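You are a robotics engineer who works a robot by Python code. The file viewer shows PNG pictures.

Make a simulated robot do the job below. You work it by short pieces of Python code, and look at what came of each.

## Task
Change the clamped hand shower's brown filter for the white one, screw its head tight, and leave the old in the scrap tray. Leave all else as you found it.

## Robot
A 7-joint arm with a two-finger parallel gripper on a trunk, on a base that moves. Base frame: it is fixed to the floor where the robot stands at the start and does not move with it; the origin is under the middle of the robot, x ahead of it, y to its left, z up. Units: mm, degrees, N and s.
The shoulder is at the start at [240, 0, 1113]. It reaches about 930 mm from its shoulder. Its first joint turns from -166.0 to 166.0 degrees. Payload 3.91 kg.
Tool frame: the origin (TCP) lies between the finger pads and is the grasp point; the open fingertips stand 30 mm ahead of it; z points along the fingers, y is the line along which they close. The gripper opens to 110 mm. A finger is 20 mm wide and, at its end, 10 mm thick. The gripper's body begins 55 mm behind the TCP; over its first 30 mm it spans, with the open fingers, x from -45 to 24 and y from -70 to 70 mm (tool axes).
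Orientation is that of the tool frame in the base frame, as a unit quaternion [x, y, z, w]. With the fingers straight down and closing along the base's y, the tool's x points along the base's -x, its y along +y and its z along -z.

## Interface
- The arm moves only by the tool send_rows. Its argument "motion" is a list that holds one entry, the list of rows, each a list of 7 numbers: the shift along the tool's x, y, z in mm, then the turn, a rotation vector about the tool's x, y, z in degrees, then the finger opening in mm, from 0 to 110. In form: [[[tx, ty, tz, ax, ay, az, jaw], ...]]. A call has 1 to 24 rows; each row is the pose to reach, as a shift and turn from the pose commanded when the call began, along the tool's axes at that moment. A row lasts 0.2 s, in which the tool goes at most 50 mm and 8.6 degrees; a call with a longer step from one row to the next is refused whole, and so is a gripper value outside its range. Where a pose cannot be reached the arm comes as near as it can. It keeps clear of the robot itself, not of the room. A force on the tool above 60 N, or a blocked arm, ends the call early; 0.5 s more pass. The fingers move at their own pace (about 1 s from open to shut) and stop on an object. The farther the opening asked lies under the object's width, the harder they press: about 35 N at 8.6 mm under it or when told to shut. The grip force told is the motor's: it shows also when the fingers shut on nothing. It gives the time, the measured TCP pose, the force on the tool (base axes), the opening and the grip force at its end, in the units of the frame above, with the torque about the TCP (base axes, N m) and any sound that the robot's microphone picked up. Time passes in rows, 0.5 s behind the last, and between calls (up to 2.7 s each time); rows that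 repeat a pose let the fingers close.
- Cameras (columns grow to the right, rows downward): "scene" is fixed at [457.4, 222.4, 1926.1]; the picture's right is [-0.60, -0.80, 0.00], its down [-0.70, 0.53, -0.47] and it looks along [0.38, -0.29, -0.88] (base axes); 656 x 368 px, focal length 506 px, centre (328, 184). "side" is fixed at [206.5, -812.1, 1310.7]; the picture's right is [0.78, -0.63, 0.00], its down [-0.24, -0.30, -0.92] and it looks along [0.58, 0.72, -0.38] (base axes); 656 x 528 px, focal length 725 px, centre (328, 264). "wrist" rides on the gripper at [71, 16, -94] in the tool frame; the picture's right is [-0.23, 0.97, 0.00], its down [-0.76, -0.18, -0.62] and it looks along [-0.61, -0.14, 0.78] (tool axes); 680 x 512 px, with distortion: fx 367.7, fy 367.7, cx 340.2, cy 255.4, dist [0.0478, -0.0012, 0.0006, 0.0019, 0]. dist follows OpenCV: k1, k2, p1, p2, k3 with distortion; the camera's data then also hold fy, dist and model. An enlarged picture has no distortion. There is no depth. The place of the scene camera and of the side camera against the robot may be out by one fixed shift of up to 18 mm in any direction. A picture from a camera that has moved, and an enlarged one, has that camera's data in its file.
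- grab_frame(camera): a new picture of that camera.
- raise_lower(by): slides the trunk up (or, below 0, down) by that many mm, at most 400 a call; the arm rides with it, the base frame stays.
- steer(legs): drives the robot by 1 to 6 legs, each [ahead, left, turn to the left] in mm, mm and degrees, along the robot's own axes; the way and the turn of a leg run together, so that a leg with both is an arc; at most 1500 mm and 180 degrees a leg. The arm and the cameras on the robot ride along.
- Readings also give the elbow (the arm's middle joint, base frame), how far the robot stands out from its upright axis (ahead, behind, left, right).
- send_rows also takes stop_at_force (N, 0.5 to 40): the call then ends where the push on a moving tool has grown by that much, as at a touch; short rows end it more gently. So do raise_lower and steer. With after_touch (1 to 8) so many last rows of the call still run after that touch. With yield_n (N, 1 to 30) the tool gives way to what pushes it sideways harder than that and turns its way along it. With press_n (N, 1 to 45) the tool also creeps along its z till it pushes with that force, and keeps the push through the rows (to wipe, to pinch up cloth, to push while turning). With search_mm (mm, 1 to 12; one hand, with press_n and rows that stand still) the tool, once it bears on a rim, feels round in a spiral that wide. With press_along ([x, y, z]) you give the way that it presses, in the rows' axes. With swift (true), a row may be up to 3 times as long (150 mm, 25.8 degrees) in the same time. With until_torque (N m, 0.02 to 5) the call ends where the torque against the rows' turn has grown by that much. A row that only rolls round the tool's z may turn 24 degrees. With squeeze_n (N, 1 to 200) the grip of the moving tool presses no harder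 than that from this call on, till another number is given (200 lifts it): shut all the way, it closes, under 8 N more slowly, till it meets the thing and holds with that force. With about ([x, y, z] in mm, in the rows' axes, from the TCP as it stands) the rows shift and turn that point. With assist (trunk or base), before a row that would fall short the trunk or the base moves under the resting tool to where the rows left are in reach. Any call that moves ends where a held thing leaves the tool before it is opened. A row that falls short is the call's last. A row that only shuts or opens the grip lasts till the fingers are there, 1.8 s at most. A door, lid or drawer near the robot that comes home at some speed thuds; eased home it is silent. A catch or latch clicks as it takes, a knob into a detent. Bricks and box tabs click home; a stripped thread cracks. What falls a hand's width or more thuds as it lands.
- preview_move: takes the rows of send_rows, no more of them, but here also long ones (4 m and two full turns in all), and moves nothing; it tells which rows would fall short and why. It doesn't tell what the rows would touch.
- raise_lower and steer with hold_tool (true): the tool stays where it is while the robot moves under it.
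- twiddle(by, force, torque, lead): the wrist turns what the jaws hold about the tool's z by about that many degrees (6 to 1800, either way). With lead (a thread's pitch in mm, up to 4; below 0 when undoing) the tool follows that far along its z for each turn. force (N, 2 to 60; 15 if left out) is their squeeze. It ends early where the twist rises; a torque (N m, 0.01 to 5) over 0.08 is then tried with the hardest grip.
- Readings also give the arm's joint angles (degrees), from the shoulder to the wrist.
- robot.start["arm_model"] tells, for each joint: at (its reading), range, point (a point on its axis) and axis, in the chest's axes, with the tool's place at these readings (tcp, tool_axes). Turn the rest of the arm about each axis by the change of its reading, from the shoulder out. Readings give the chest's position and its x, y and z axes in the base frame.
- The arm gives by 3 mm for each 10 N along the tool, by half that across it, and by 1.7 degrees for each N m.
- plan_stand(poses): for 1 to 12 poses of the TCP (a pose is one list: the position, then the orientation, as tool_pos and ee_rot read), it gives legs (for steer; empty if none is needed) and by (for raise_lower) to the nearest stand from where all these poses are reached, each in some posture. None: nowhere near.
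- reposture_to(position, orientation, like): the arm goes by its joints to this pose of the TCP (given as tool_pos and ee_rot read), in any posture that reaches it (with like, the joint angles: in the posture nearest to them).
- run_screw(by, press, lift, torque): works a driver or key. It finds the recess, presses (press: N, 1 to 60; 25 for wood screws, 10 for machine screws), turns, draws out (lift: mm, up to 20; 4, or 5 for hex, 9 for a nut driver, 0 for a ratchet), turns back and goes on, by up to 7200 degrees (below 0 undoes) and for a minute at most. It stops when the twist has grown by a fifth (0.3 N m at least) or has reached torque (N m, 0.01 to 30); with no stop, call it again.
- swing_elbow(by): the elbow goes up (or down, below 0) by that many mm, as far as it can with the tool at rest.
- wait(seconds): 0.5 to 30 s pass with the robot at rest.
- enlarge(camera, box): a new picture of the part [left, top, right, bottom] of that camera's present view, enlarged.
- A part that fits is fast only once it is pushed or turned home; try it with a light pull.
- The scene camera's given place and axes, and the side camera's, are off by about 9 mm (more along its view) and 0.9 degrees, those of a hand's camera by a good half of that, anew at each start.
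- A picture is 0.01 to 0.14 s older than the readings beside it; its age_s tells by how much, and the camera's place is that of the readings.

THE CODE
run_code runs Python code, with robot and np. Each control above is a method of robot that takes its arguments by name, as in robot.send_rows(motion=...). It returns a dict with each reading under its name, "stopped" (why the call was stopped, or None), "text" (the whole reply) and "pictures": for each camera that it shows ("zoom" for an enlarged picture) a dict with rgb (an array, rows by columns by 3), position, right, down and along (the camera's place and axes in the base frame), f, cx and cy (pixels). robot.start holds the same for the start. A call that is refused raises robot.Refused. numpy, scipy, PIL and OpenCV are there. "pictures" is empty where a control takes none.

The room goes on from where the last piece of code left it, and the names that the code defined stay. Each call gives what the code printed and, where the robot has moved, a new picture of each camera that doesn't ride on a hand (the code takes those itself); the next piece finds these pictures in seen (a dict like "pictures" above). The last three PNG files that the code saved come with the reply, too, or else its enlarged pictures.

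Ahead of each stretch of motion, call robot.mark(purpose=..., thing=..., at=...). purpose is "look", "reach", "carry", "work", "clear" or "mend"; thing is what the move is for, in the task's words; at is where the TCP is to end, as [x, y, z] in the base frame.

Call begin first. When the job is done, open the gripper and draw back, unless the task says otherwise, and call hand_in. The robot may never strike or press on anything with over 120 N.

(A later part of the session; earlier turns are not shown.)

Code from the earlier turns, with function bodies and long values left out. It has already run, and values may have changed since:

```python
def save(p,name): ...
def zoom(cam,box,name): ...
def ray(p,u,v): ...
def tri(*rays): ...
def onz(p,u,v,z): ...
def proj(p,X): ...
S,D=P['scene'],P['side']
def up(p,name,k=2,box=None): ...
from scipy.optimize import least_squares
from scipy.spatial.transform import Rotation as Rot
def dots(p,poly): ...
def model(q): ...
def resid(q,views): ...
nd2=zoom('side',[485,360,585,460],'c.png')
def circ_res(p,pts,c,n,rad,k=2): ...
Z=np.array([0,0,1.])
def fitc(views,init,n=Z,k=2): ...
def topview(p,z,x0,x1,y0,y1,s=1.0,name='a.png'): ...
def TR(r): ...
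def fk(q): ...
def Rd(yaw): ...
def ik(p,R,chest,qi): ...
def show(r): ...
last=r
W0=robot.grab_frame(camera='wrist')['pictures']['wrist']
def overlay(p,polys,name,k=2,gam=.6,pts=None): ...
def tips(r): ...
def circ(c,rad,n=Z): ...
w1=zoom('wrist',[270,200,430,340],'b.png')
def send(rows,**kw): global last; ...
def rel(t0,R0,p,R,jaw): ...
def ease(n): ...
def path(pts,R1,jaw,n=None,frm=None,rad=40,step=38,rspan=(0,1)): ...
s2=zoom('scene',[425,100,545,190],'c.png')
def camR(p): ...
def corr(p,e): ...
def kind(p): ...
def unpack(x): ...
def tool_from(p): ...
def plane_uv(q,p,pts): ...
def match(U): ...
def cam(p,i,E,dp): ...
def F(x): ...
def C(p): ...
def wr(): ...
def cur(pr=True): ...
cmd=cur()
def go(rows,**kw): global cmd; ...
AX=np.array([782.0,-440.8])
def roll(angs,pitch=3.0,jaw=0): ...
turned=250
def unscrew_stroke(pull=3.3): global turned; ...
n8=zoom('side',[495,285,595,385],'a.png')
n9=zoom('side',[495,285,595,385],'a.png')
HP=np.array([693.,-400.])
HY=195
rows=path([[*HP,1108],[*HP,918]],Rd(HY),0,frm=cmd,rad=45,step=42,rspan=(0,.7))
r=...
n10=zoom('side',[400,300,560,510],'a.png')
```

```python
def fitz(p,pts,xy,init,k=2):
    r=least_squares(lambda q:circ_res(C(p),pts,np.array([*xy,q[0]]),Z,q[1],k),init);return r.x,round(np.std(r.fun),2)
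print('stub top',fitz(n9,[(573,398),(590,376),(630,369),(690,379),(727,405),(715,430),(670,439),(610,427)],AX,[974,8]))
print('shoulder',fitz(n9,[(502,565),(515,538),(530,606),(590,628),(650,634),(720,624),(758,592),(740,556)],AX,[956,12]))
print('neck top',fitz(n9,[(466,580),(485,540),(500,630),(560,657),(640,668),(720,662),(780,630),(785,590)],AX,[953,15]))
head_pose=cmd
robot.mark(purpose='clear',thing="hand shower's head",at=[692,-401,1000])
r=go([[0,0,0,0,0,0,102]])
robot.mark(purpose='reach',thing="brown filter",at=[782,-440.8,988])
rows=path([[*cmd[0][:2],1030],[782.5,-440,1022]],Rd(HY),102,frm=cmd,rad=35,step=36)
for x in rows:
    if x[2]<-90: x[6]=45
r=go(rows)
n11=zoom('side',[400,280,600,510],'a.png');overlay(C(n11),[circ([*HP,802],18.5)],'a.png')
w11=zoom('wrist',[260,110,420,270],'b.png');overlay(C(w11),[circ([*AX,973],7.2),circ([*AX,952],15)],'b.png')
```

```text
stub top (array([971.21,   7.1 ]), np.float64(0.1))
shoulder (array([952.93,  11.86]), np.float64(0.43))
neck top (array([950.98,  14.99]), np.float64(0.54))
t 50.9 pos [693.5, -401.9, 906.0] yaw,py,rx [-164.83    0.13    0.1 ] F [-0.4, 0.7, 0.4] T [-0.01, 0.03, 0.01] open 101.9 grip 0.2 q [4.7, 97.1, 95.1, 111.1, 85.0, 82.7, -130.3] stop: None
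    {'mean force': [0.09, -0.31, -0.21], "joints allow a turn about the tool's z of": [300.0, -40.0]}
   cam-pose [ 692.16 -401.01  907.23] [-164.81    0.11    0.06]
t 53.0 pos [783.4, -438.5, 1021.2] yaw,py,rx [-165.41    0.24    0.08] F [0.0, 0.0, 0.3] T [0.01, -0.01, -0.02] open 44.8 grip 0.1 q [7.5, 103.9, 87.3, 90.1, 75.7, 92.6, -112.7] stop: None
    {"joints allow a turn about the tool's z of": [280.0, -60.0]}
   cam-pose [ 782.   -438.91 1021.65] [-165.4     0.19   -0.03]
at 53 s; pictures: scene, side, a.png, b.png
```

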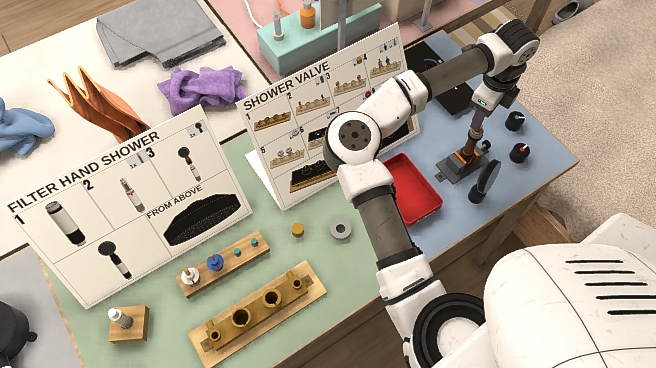

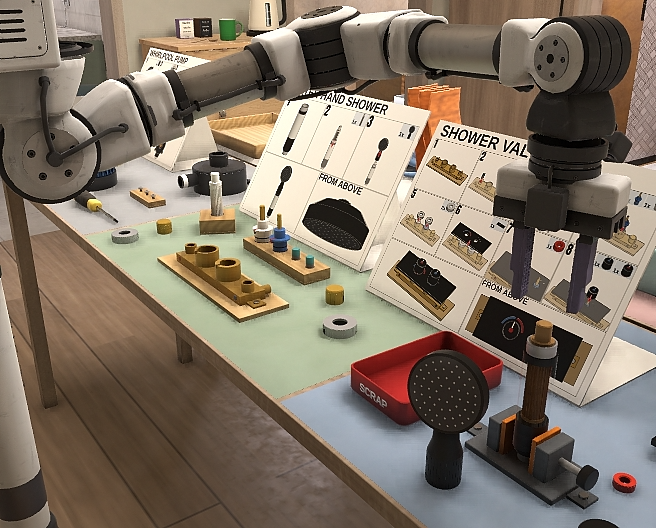

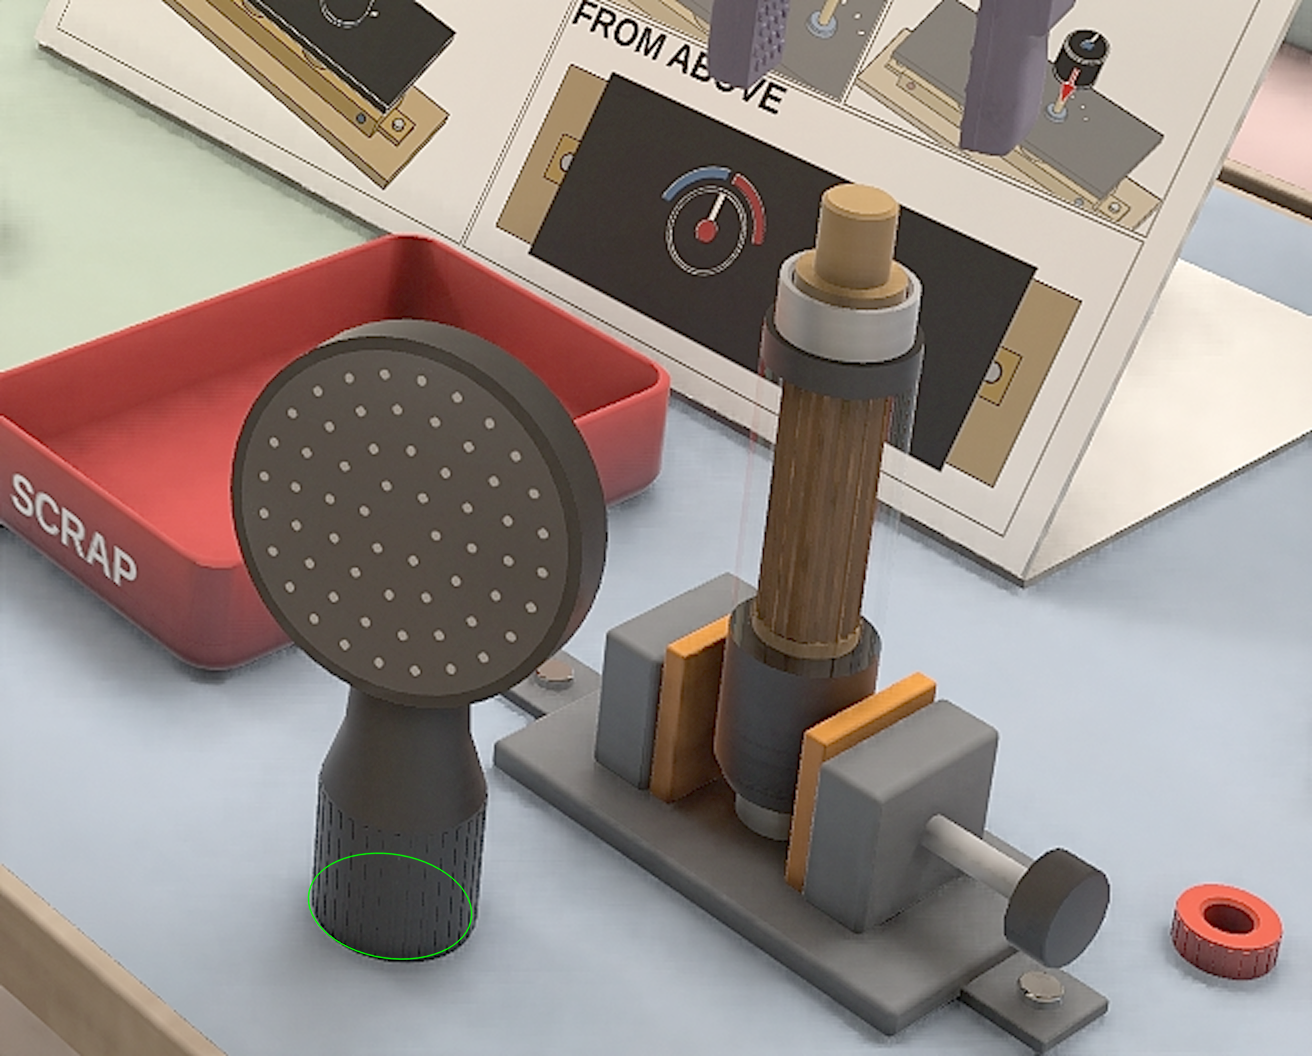

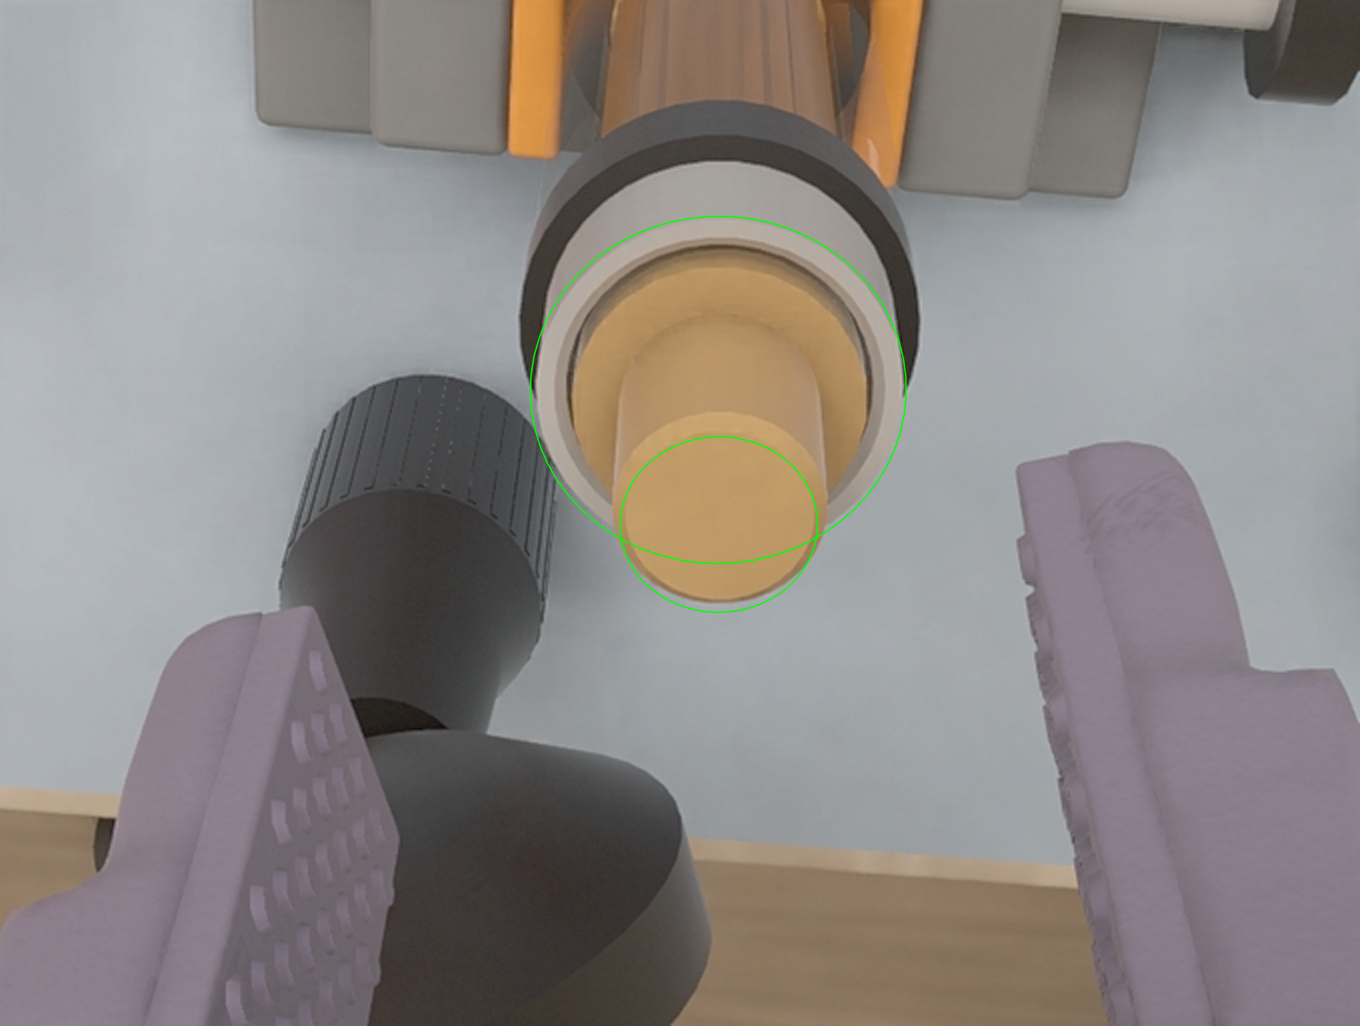

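```python
x=np.array(rows[-1]);t0=np.array([*HP,907.3]);R0=Rd(HY)
head_pose=(t0,R0)
cmd=(t0+R0.apply(x[:3]),R0*Rot.from_rotvec(np.radians(x[3:6])));print(cmd[0])
def go(rows,**kw):
    global cmd
    r=send(rows,**kw)
    t0,R0=cmd;x=np.array(rows[-1])
    t1=t0+R0.apply(x[:3])
    cmd=(t1,R0*Rot.from_rotvec(np.radians(x[3:6])))
    m=cur()
    if r['stopped'] or 'press_n' in kw or 'yield_n' in kw:
        if np.abs(np.array(rows)[:,[0,1,3,4,5]]).max()<1e-6 and 'search_mm' not in kw and 'yield_n' not in kw:
            cmd=(np.r_[t0[:2],(m[0][2]+r['tool_pos'][2]+1)/2],R0)
        else: cmd=m;print('   cmd resynced')
    print('   cmd',cmd[0])
    return r
robot.mark(purpose='reach',thing="brown filter",at=[782,-440.8,986])
rows=path([[*AX,986]],Rd(HY),36,frm=cmd,n=3);rows.append(np.r_[rows[-1][:6],0])
r=go(rows)
w12=zoom('wrist',[260,110,420,270],'b.png');overlay(C(w12),[],'b.png',k=1)
n12=zoom('side',[495,285,595,385],'c.png')
if not r['stopped'] and 12<r['opening']<18:
    robot.mark(purpose='work',thing="brown filter",at=[782,-440.8,1010])
    r=go([[0,0,-z,0,0,0,0] for z in (3,7,12,17,22)],stop_at_force=30)
n13=zoom('side',[470,280,610,460],'a.png');overlay(C(n13),[],'a.png')
```

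```text
[ 783.   -439.17 1022.17]
t 54.7 pos [781.9, -441.8, 986.0] yaw,py,rx [-164.83   -0.13   -0.1 ] F [0.1, 0.2, 2.8] T [0.04, 0.01, 0.03] open 14.4 grip 34.9 q [7.6, 101.2, 89.4, 91.7, 79.0, 90.1, -114.4] stop: None
    {"joints allow a turn about the tool's z of": [280.0, -60.0]}
   cam-pose [ 780.84 -441.3   987.26] [-164.82   -0.12   -0.25]
   cmd [ 782.  -440.8  986. ]
t 56.2 pos [782.4, -440.3, 1007.1] yaw,py,rx [-164.83   -0.02   -0.11] F [-0.2, 0.8, -0.1] T [0.03, -0.01, 0.02] open 14.4 grip 34.8 q [7.6, 102.8, 87.9, 90.9, 77.3, 91.7, -114.0] stop: None
    {"joints allow a turn about the tool's z of": [280.0, -60.0]}
   cam-pose [ 780.74 -440.98 1008.18] [-164.91    0.05   -0.18]
   cmd [ 782.  -440.8 1008. ]
at 56 s; pictures: scene, side, b.png, c.png, a.png
```

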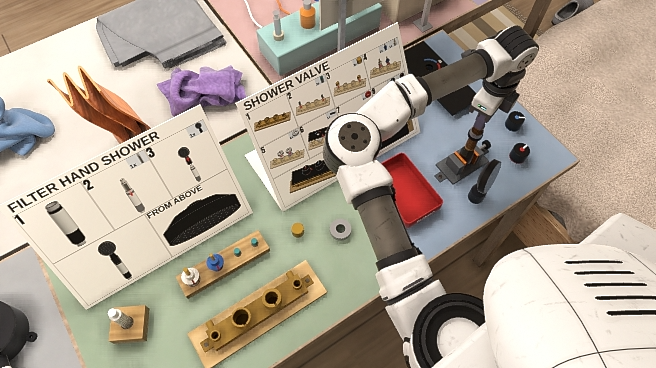

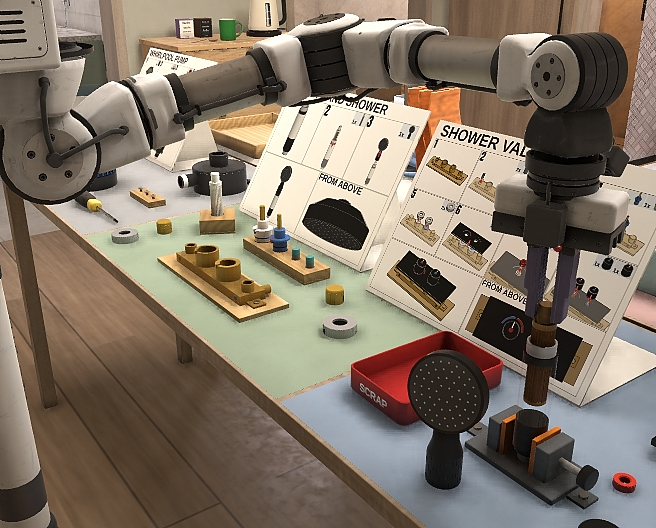

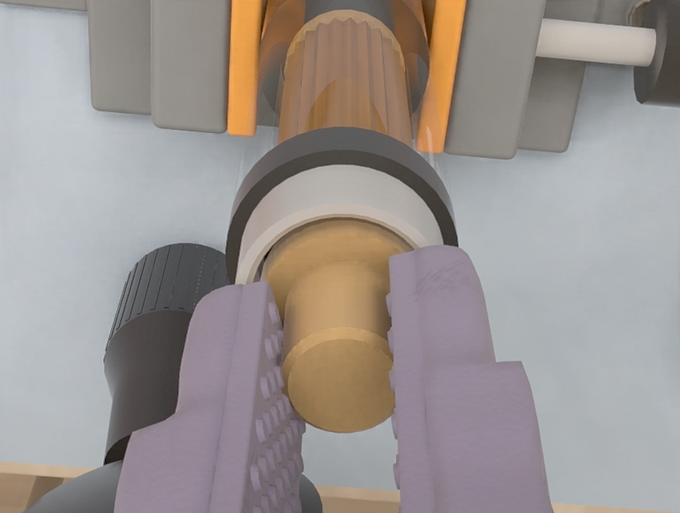

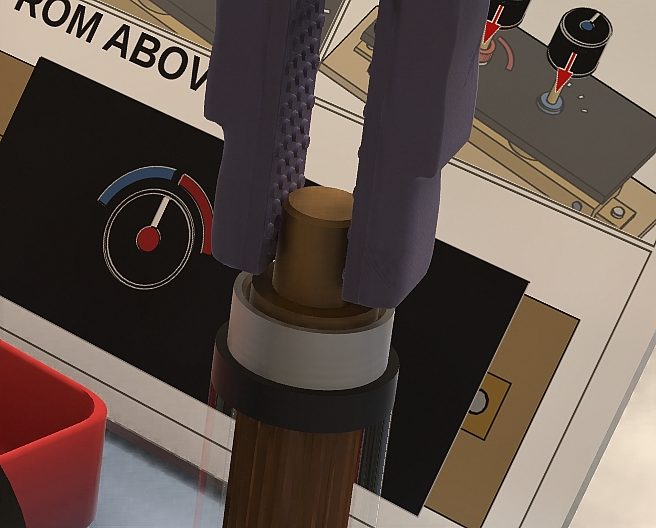

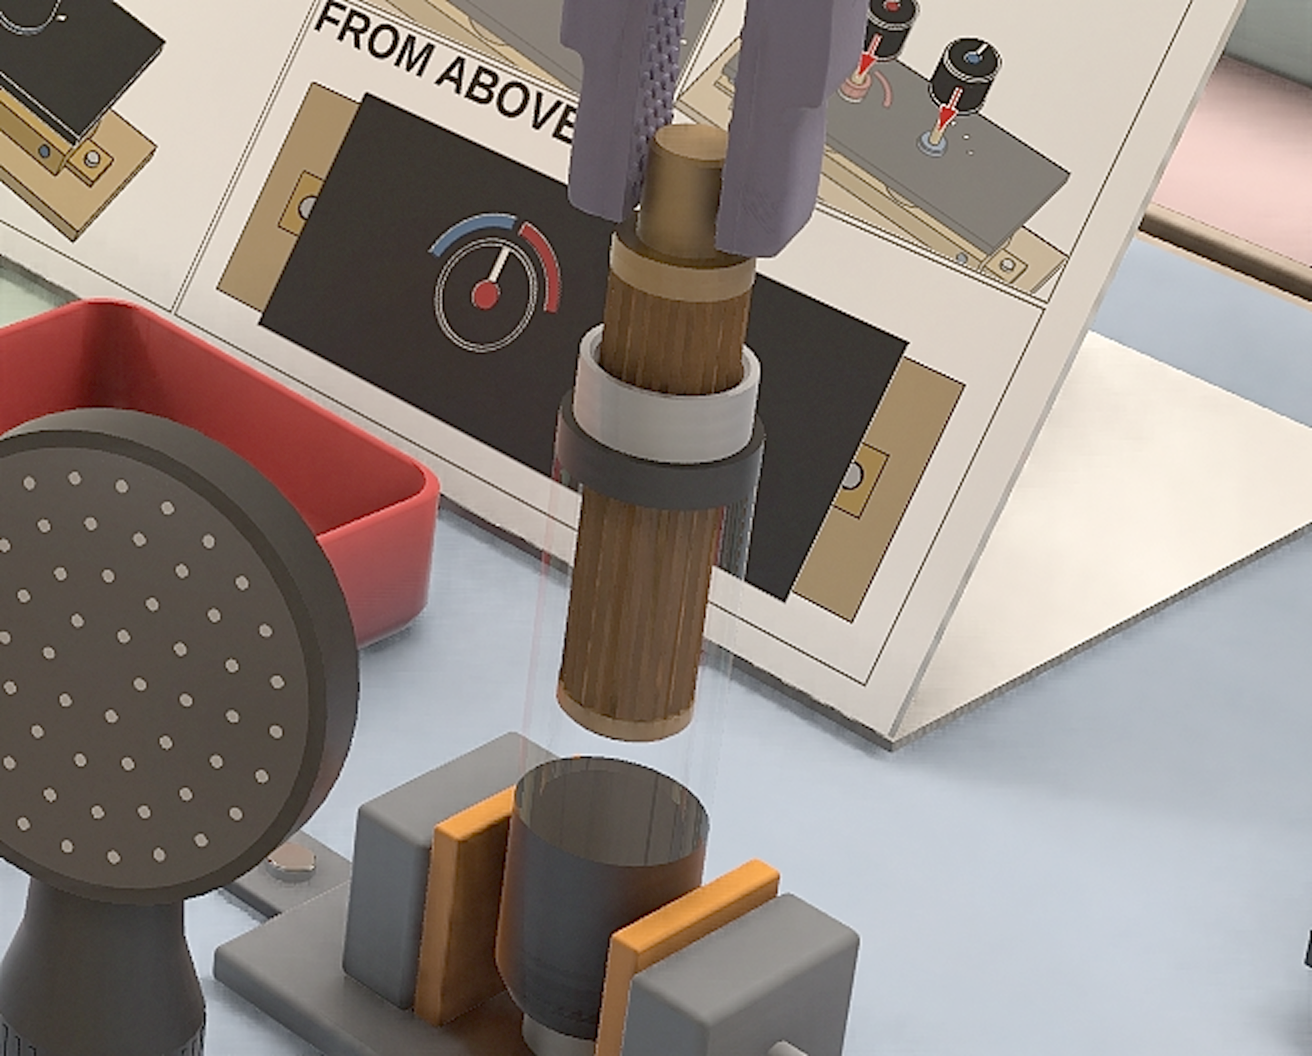

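```python
s14=zoom('scene',[355,140,455,240],'a.png');overlay(s14,[],'a.png')
d14=zoom('side',[340,315,510,435],'b.png');overlay(d14,[],'b.png')
ch=np.array(last['chest position'])
for az in (-3.5,-20):
  for tilt in (30,40,50,60):
    Rt=Rot.from_euler('z',az,degrees=True)*Rot.from_euler('y',-tilt,degrees=True)*Rd(180)
    d=Rt.apply([0,0,1]);B=np.array([866,-266 if az>-5 else -282,805+12*np.sin(np.radians(tilt))]);T=B-127*d
    q,e=ik(T,Rt,ch,np.array(last['joint angles']))
    print(az,tilt,d,T,np.round(q),round(e,1),np.round(fk(q)[2][3]+ch))
    print('   ',robot.preview_move(motion=[[list(rel(*cmd,[782,-440.8,1095],cmd[1],0)),list(rel(*cmd,T+[0,0,100],Rt,0)),list(rel(*cmd,T,Rt,0))]])['text'])
```

```text
-3.5 30 [ 0.5  -0.03 -0.87] [ 802.62 -262.12  920.99] [ -18.  107.  100.  133.  113.   83. -116.] 0.1 [ 800.   73. 1210.]
    every row is in reach
-3.5 40 [ 0.64 -0.04 -0.77] [ 784.52 -261.02  910.  ] [ -12.  108.  106.  138.  124.   89. -128.] 0.1 [ 805.   41. 1213.]
    every row is in reach
-3.5 50 [ 0.76 -0.05 -0.64] [ 768.89 -260.06  895.83] [  -4.  108.  115.  141.  133.   98. -139.] 0.1 [ 809.   -5. 1207.]
    every row is in reach
-3.5 60 [ 0.86 -0.05 -0.5 ] [ 756.22 -259.29  878.89] [   5.  106.  125.  141.  141.  108. -149.] 0.1 [ 808.  -61. 1190.]
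    every row is in reach
-20 30 [ 0.47 -0.17 -0.87] [ 806.33 -260.28  920.99] [-24. 106.  99. 136. 116.  74. -99.] 0.1 [ 791.  111. 1205.]
    every row is in reach
-20 40 [ 0.6  -0.22 -0.77] [ 789.29 -254.08  910.  ] [ -22.  107.  106.  143.  132.   78. -111.] 0.1 [ 795.   99. 1207.]
    every row is in reach
-20 50 [ 0.72 -0.26 -0.64] [ 774.58 -248.73  895.83] [ -16.  107.  116.  147.  148.   86. -124.] 1.7 [ 803.   66. 1204.]
    would fall short: row 2, 3 (row 2: joint 4 at its end (1 is at the shoulder); short by 11.0 mm and 3.0 degrees; the last pose is in reach with the trunk moved by 50.0 mm; with assist the robot looks for a place from which the rows are in reach)
-20 60 [ 0.81 -0.3  -0.5 ] [ 762.65 -244.38  878.89] [  -5.  107.  129.  147.  161.   97. -136.] 8.4 [ 812.    5. 1194.]
    would fall short: row 2, 3 (row 2: joint 4 at its end (1 is at the shoulder); short by 33.0 mm and 10.0 degrees; the last pose is in reach with the trunk moved by 50.0 mm; with assist the robot looks for a place from which the rows are in reach)
at 56 s; pictures: scene, side, a.png, b.png
```

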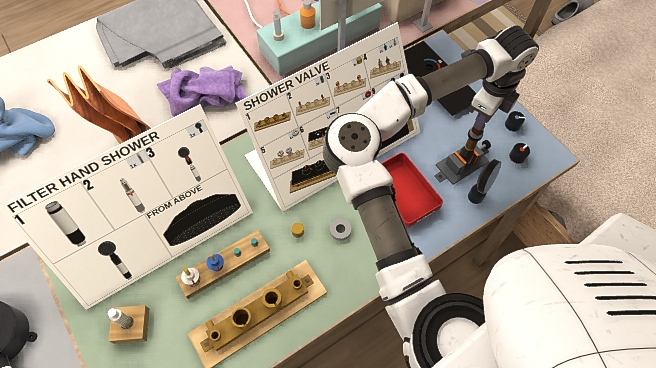

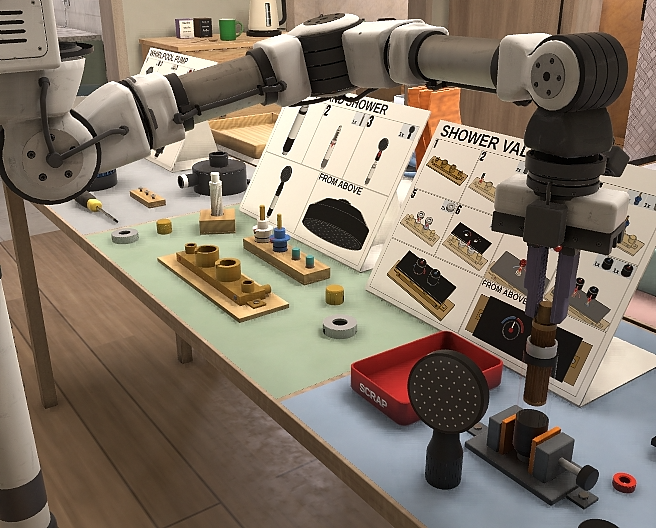

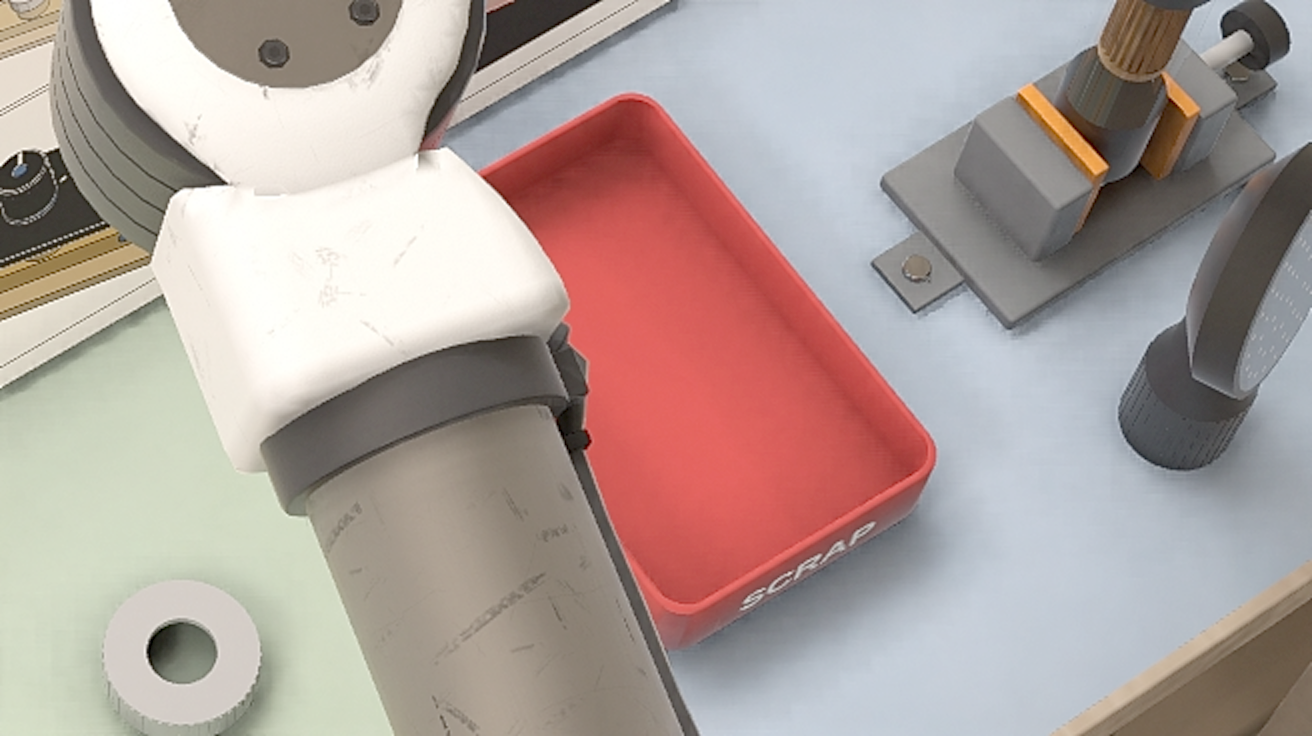

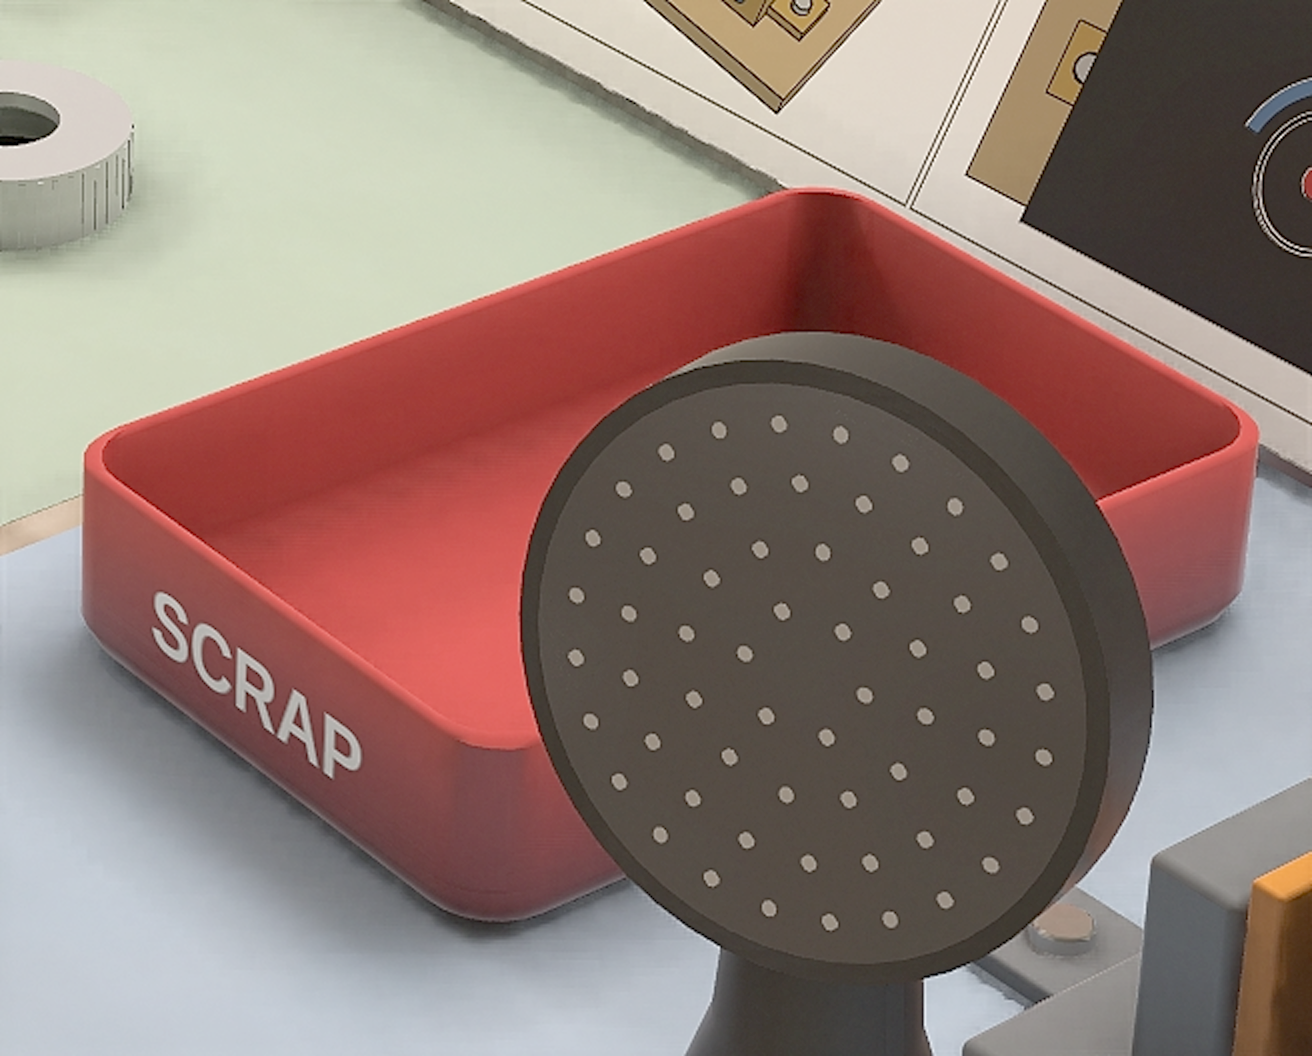

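```python
print(tri(ray(C(s14),636/2,99/2),ray(C(d14),1240/2,428/2)),tri(ray(C(s14),682/2,604/2),ray(C(d14),102/2,460/2)),tri(ray(C(s14),924/2,455/2),ray(C(d14),490/2,735/2)),onz(C(d14),825/2,193/2,838))
print('card top',tri(ray(C(S),397.5,22),ray(C(D),662,165)),tri(ray(C(S),236,101),ray(C(D),440,120)))
tilt=50
Rt=Rot.from_euler('z',-3.5,degrees=True)*Rot.from_euler('y',-tilt,degrees=True)*Rd(180)
d=Rt.apply([0,0,1]);B=np.array([860,-262,804+12*np.sin(np.radians(tilt))]);T=B-127*d
print(T)
rows=path([[*AX,1135],[T[0]+8,T[1],1085],T+[0,0,10]],Rt,0,frm=cmd,rad=45,step=42,rspan=(.27,.88))
print(len(rows),robot.preview_move(motion=[[list(x) for x in rows]])['text'])
for x in rows:
    p=cmd[0]+cmd[1].apply(x[:3]);R=cmd[1]*Rot.from_rotvec(np.radians(x[3:6]));print(p,p+R.apply([0,0,127]),round(np.linalg.norm(x[3:6]),1))
```

```text
(array([ 882.82, -321.39,  835.8 ]), [np.float64(0.1598762990014635), np.float64(0.15987629900148215)]) (array([ 732.02, -211.09,  834.64]), [np.float64(0.14724497786656474), np.float64(0.14724497786642968)]) (array([ 724.96, -308.07,  834.9 ]), [np.float64(0.2751129518555979), np.float64(0.27511295185568063)]) [ 887.38 -225.72  838.  ]
card top (array([1048.01, -405.1 , 1085.57]), [np.float64(6.489495851733932), np.float64(6.489495851733661)]) (array([1091.6 ,   -7.21, 1068.11]), [np.float64(3.171249342871707), np.float64(3.171249342872005)])
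[ 762.89 -256.06  894.83]
15 every row is in reach
[ 782.   -440.8  1022.69] [ 782.   -440.8   895.69] 0.0
[ 782.   -440.8  1044.35] [ 782.   -440.8   917.35] 0.0
[ 782.   -440.8  1071.93] [ 782.   -440.8   944.93] 0.0
[ 781.92 -439.41 1104.24] [ 781.92 -439.41  977.24] 0.0
[ 780.41 -414.28 1125.57] [ 783.16 -414.02  998.6 ] 1.3
[ 778.13 -376.48 1117.59] [ 796.04 -375.12  991.87] 8.6
[ 775.79 -337.5  1107.04] [ 809.24 -335.69  984.54] 16.2
[ 773.41 -298.01 1096.28] [ 822.08 -296.47  978.99] 23.9
[ 770.86 -265.19 1074.27] [ 833.75 -264.63  963.94] 31.4
[ 768.77 -256.06 1037.19] [ 844.37 -257.09  935.14] 38.7
[ 767.17 -256.06 1001.06] [ 853.55 -259.13  908.01] 45.5
[ 765.73 -256.06  968.69] [ 860.8  -261.37  884.65] 51.6
[ 764.51 -256.06  941.14] [ 861.61 -262.    859.51] 53.1
[ 763.55 -256.06  919.5 ] [ 860.65 -262.    837.87] 53.1
[ 762.89 -256.06  904.83] [ 860.   -262.    823.19] 53.1
at 56 s; pictures: scene, side
```

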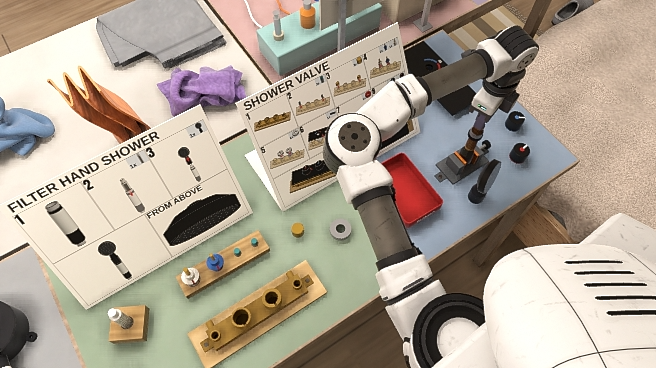

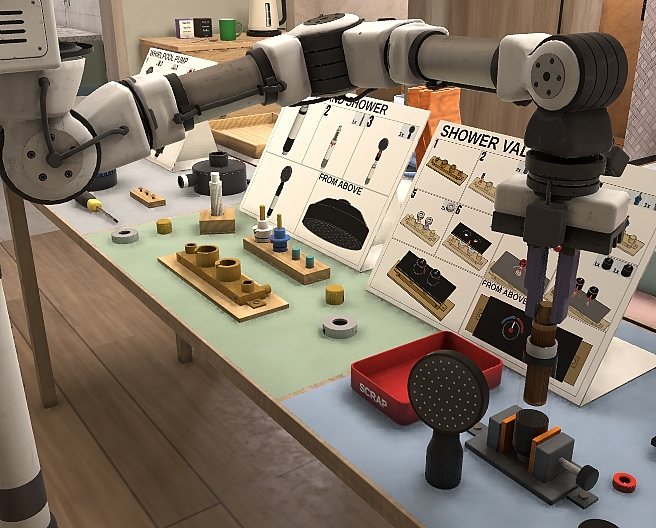

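```python
B=np.array([863,-259,804+12*np.sin(np.radians(tilt))]);T=B-127*d
robot.mark(purpose='carry',thing="brown filter",at=[float(v) for v in T])
rows=path([[*AX,1135],[T[0]+8,T[1],1085],T+[0,0,3]],Rt,0,frm=cmd,rad=35,n=18,rspan=(.27,.88))
r=go(rows)
d15=zoom('side',[340,290,520,435],'a.png');overlay(d15,[],'a.png')
overlay(C(wr()),[],'b.png',k=1)
```

```text
t 60.2 pos [765.4, -253.6, 895.9] yaw,py,rx [174.51 -49.82  -4.19] F [0.2, 0.2, -0.8] T [-0.02, 0.03, -0.04] open 14.4 grip 34.6 q [-5.2, 106.9, 114.7, 142.4, 134.2, 98.4, -138.7] stop: None
    {"joints allow a turn about the tool's z of": [320.0, -50.0]}
   cam-pose [ 764.33 -253.46  896.05] [174.34 -49.72  -4.31]
   cmd [ 765.89 -253.06  897.83]
at 60 s; pictures: scene, side, a.png, b.png
```

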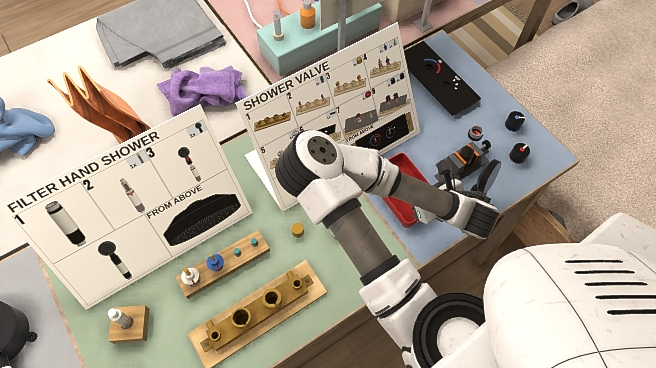

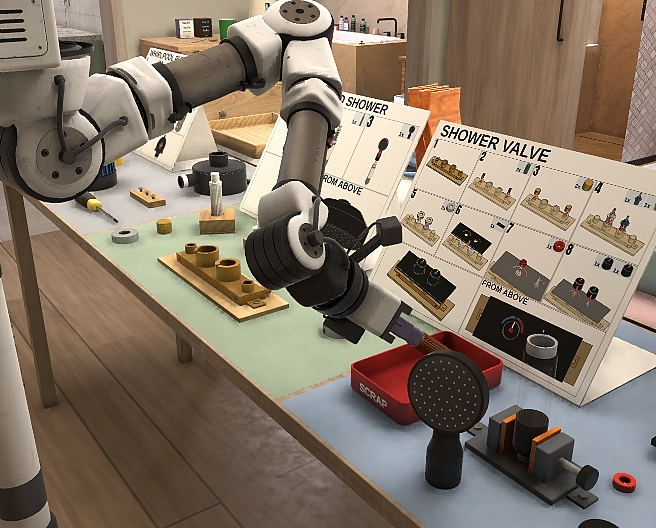

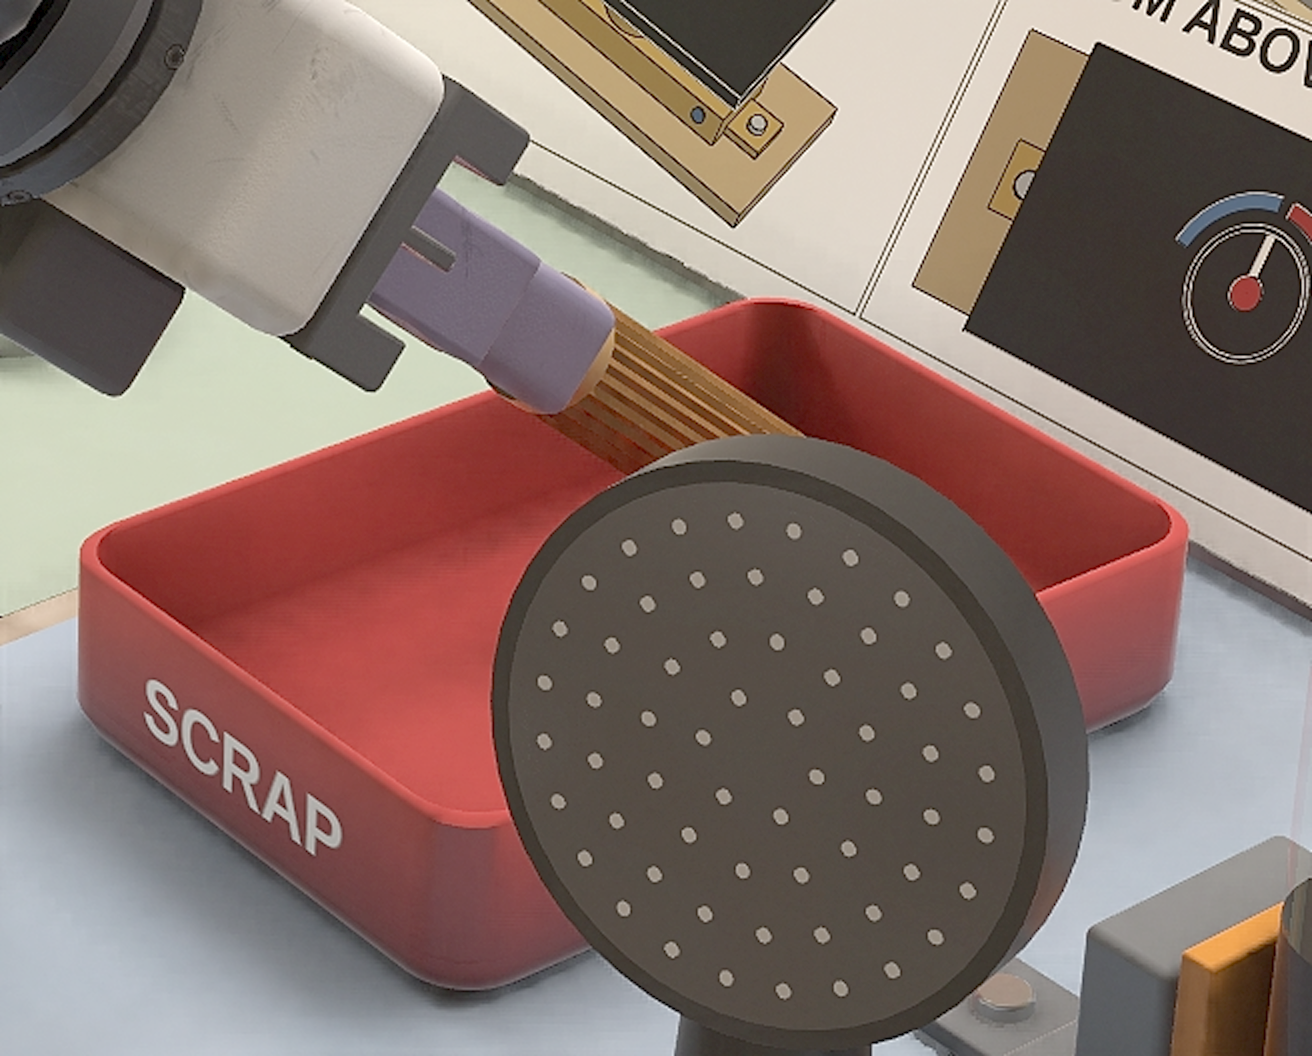

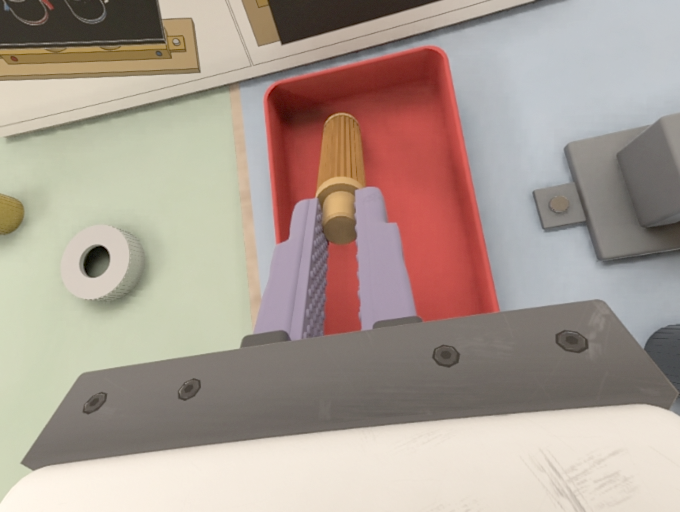

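```python
robot.mark(purpose='clear',thing="brown filter",at=[float(v) for v in cmd[0]])
r=go([[0,0,0,0,0,0,42]])
overlay(C(wr()),[],'a.png',k=1)
s16=zoom('scene',[95,298,155,342],'b.png');overlay(s16,[],'b.png',gam=1.6)
d16=zoom('side',[180,160,260,240],'c.png');overlay(d16,[],'c.png',gam=1.2)
```

```text
t 61.0 pos [765.3, -253.5, 896.2] yaw,py,rx [174.51 -49.82  -4.19] F [-0.1, -0.2, 0.5] T [0.0, -0.01, 0.03] open 42.4 grip 0.0 q [-5.2, 106.9, 114.7, 142.4, 134.1, 98.4, -138.7] stop: None
    {'mean force': [-0.05, 0.24, -0.3], "joints allow a turn about the tool's z of": [320.0, -50.0]}
   cam-pose [ 764.11 -253.46  896.35] [174.34 -49.71  -4.3 ]
   cmd [ 765.89 -253.06  897.83]
at 61 s; pictures: scene, side, a.png, b.png, c.png
```

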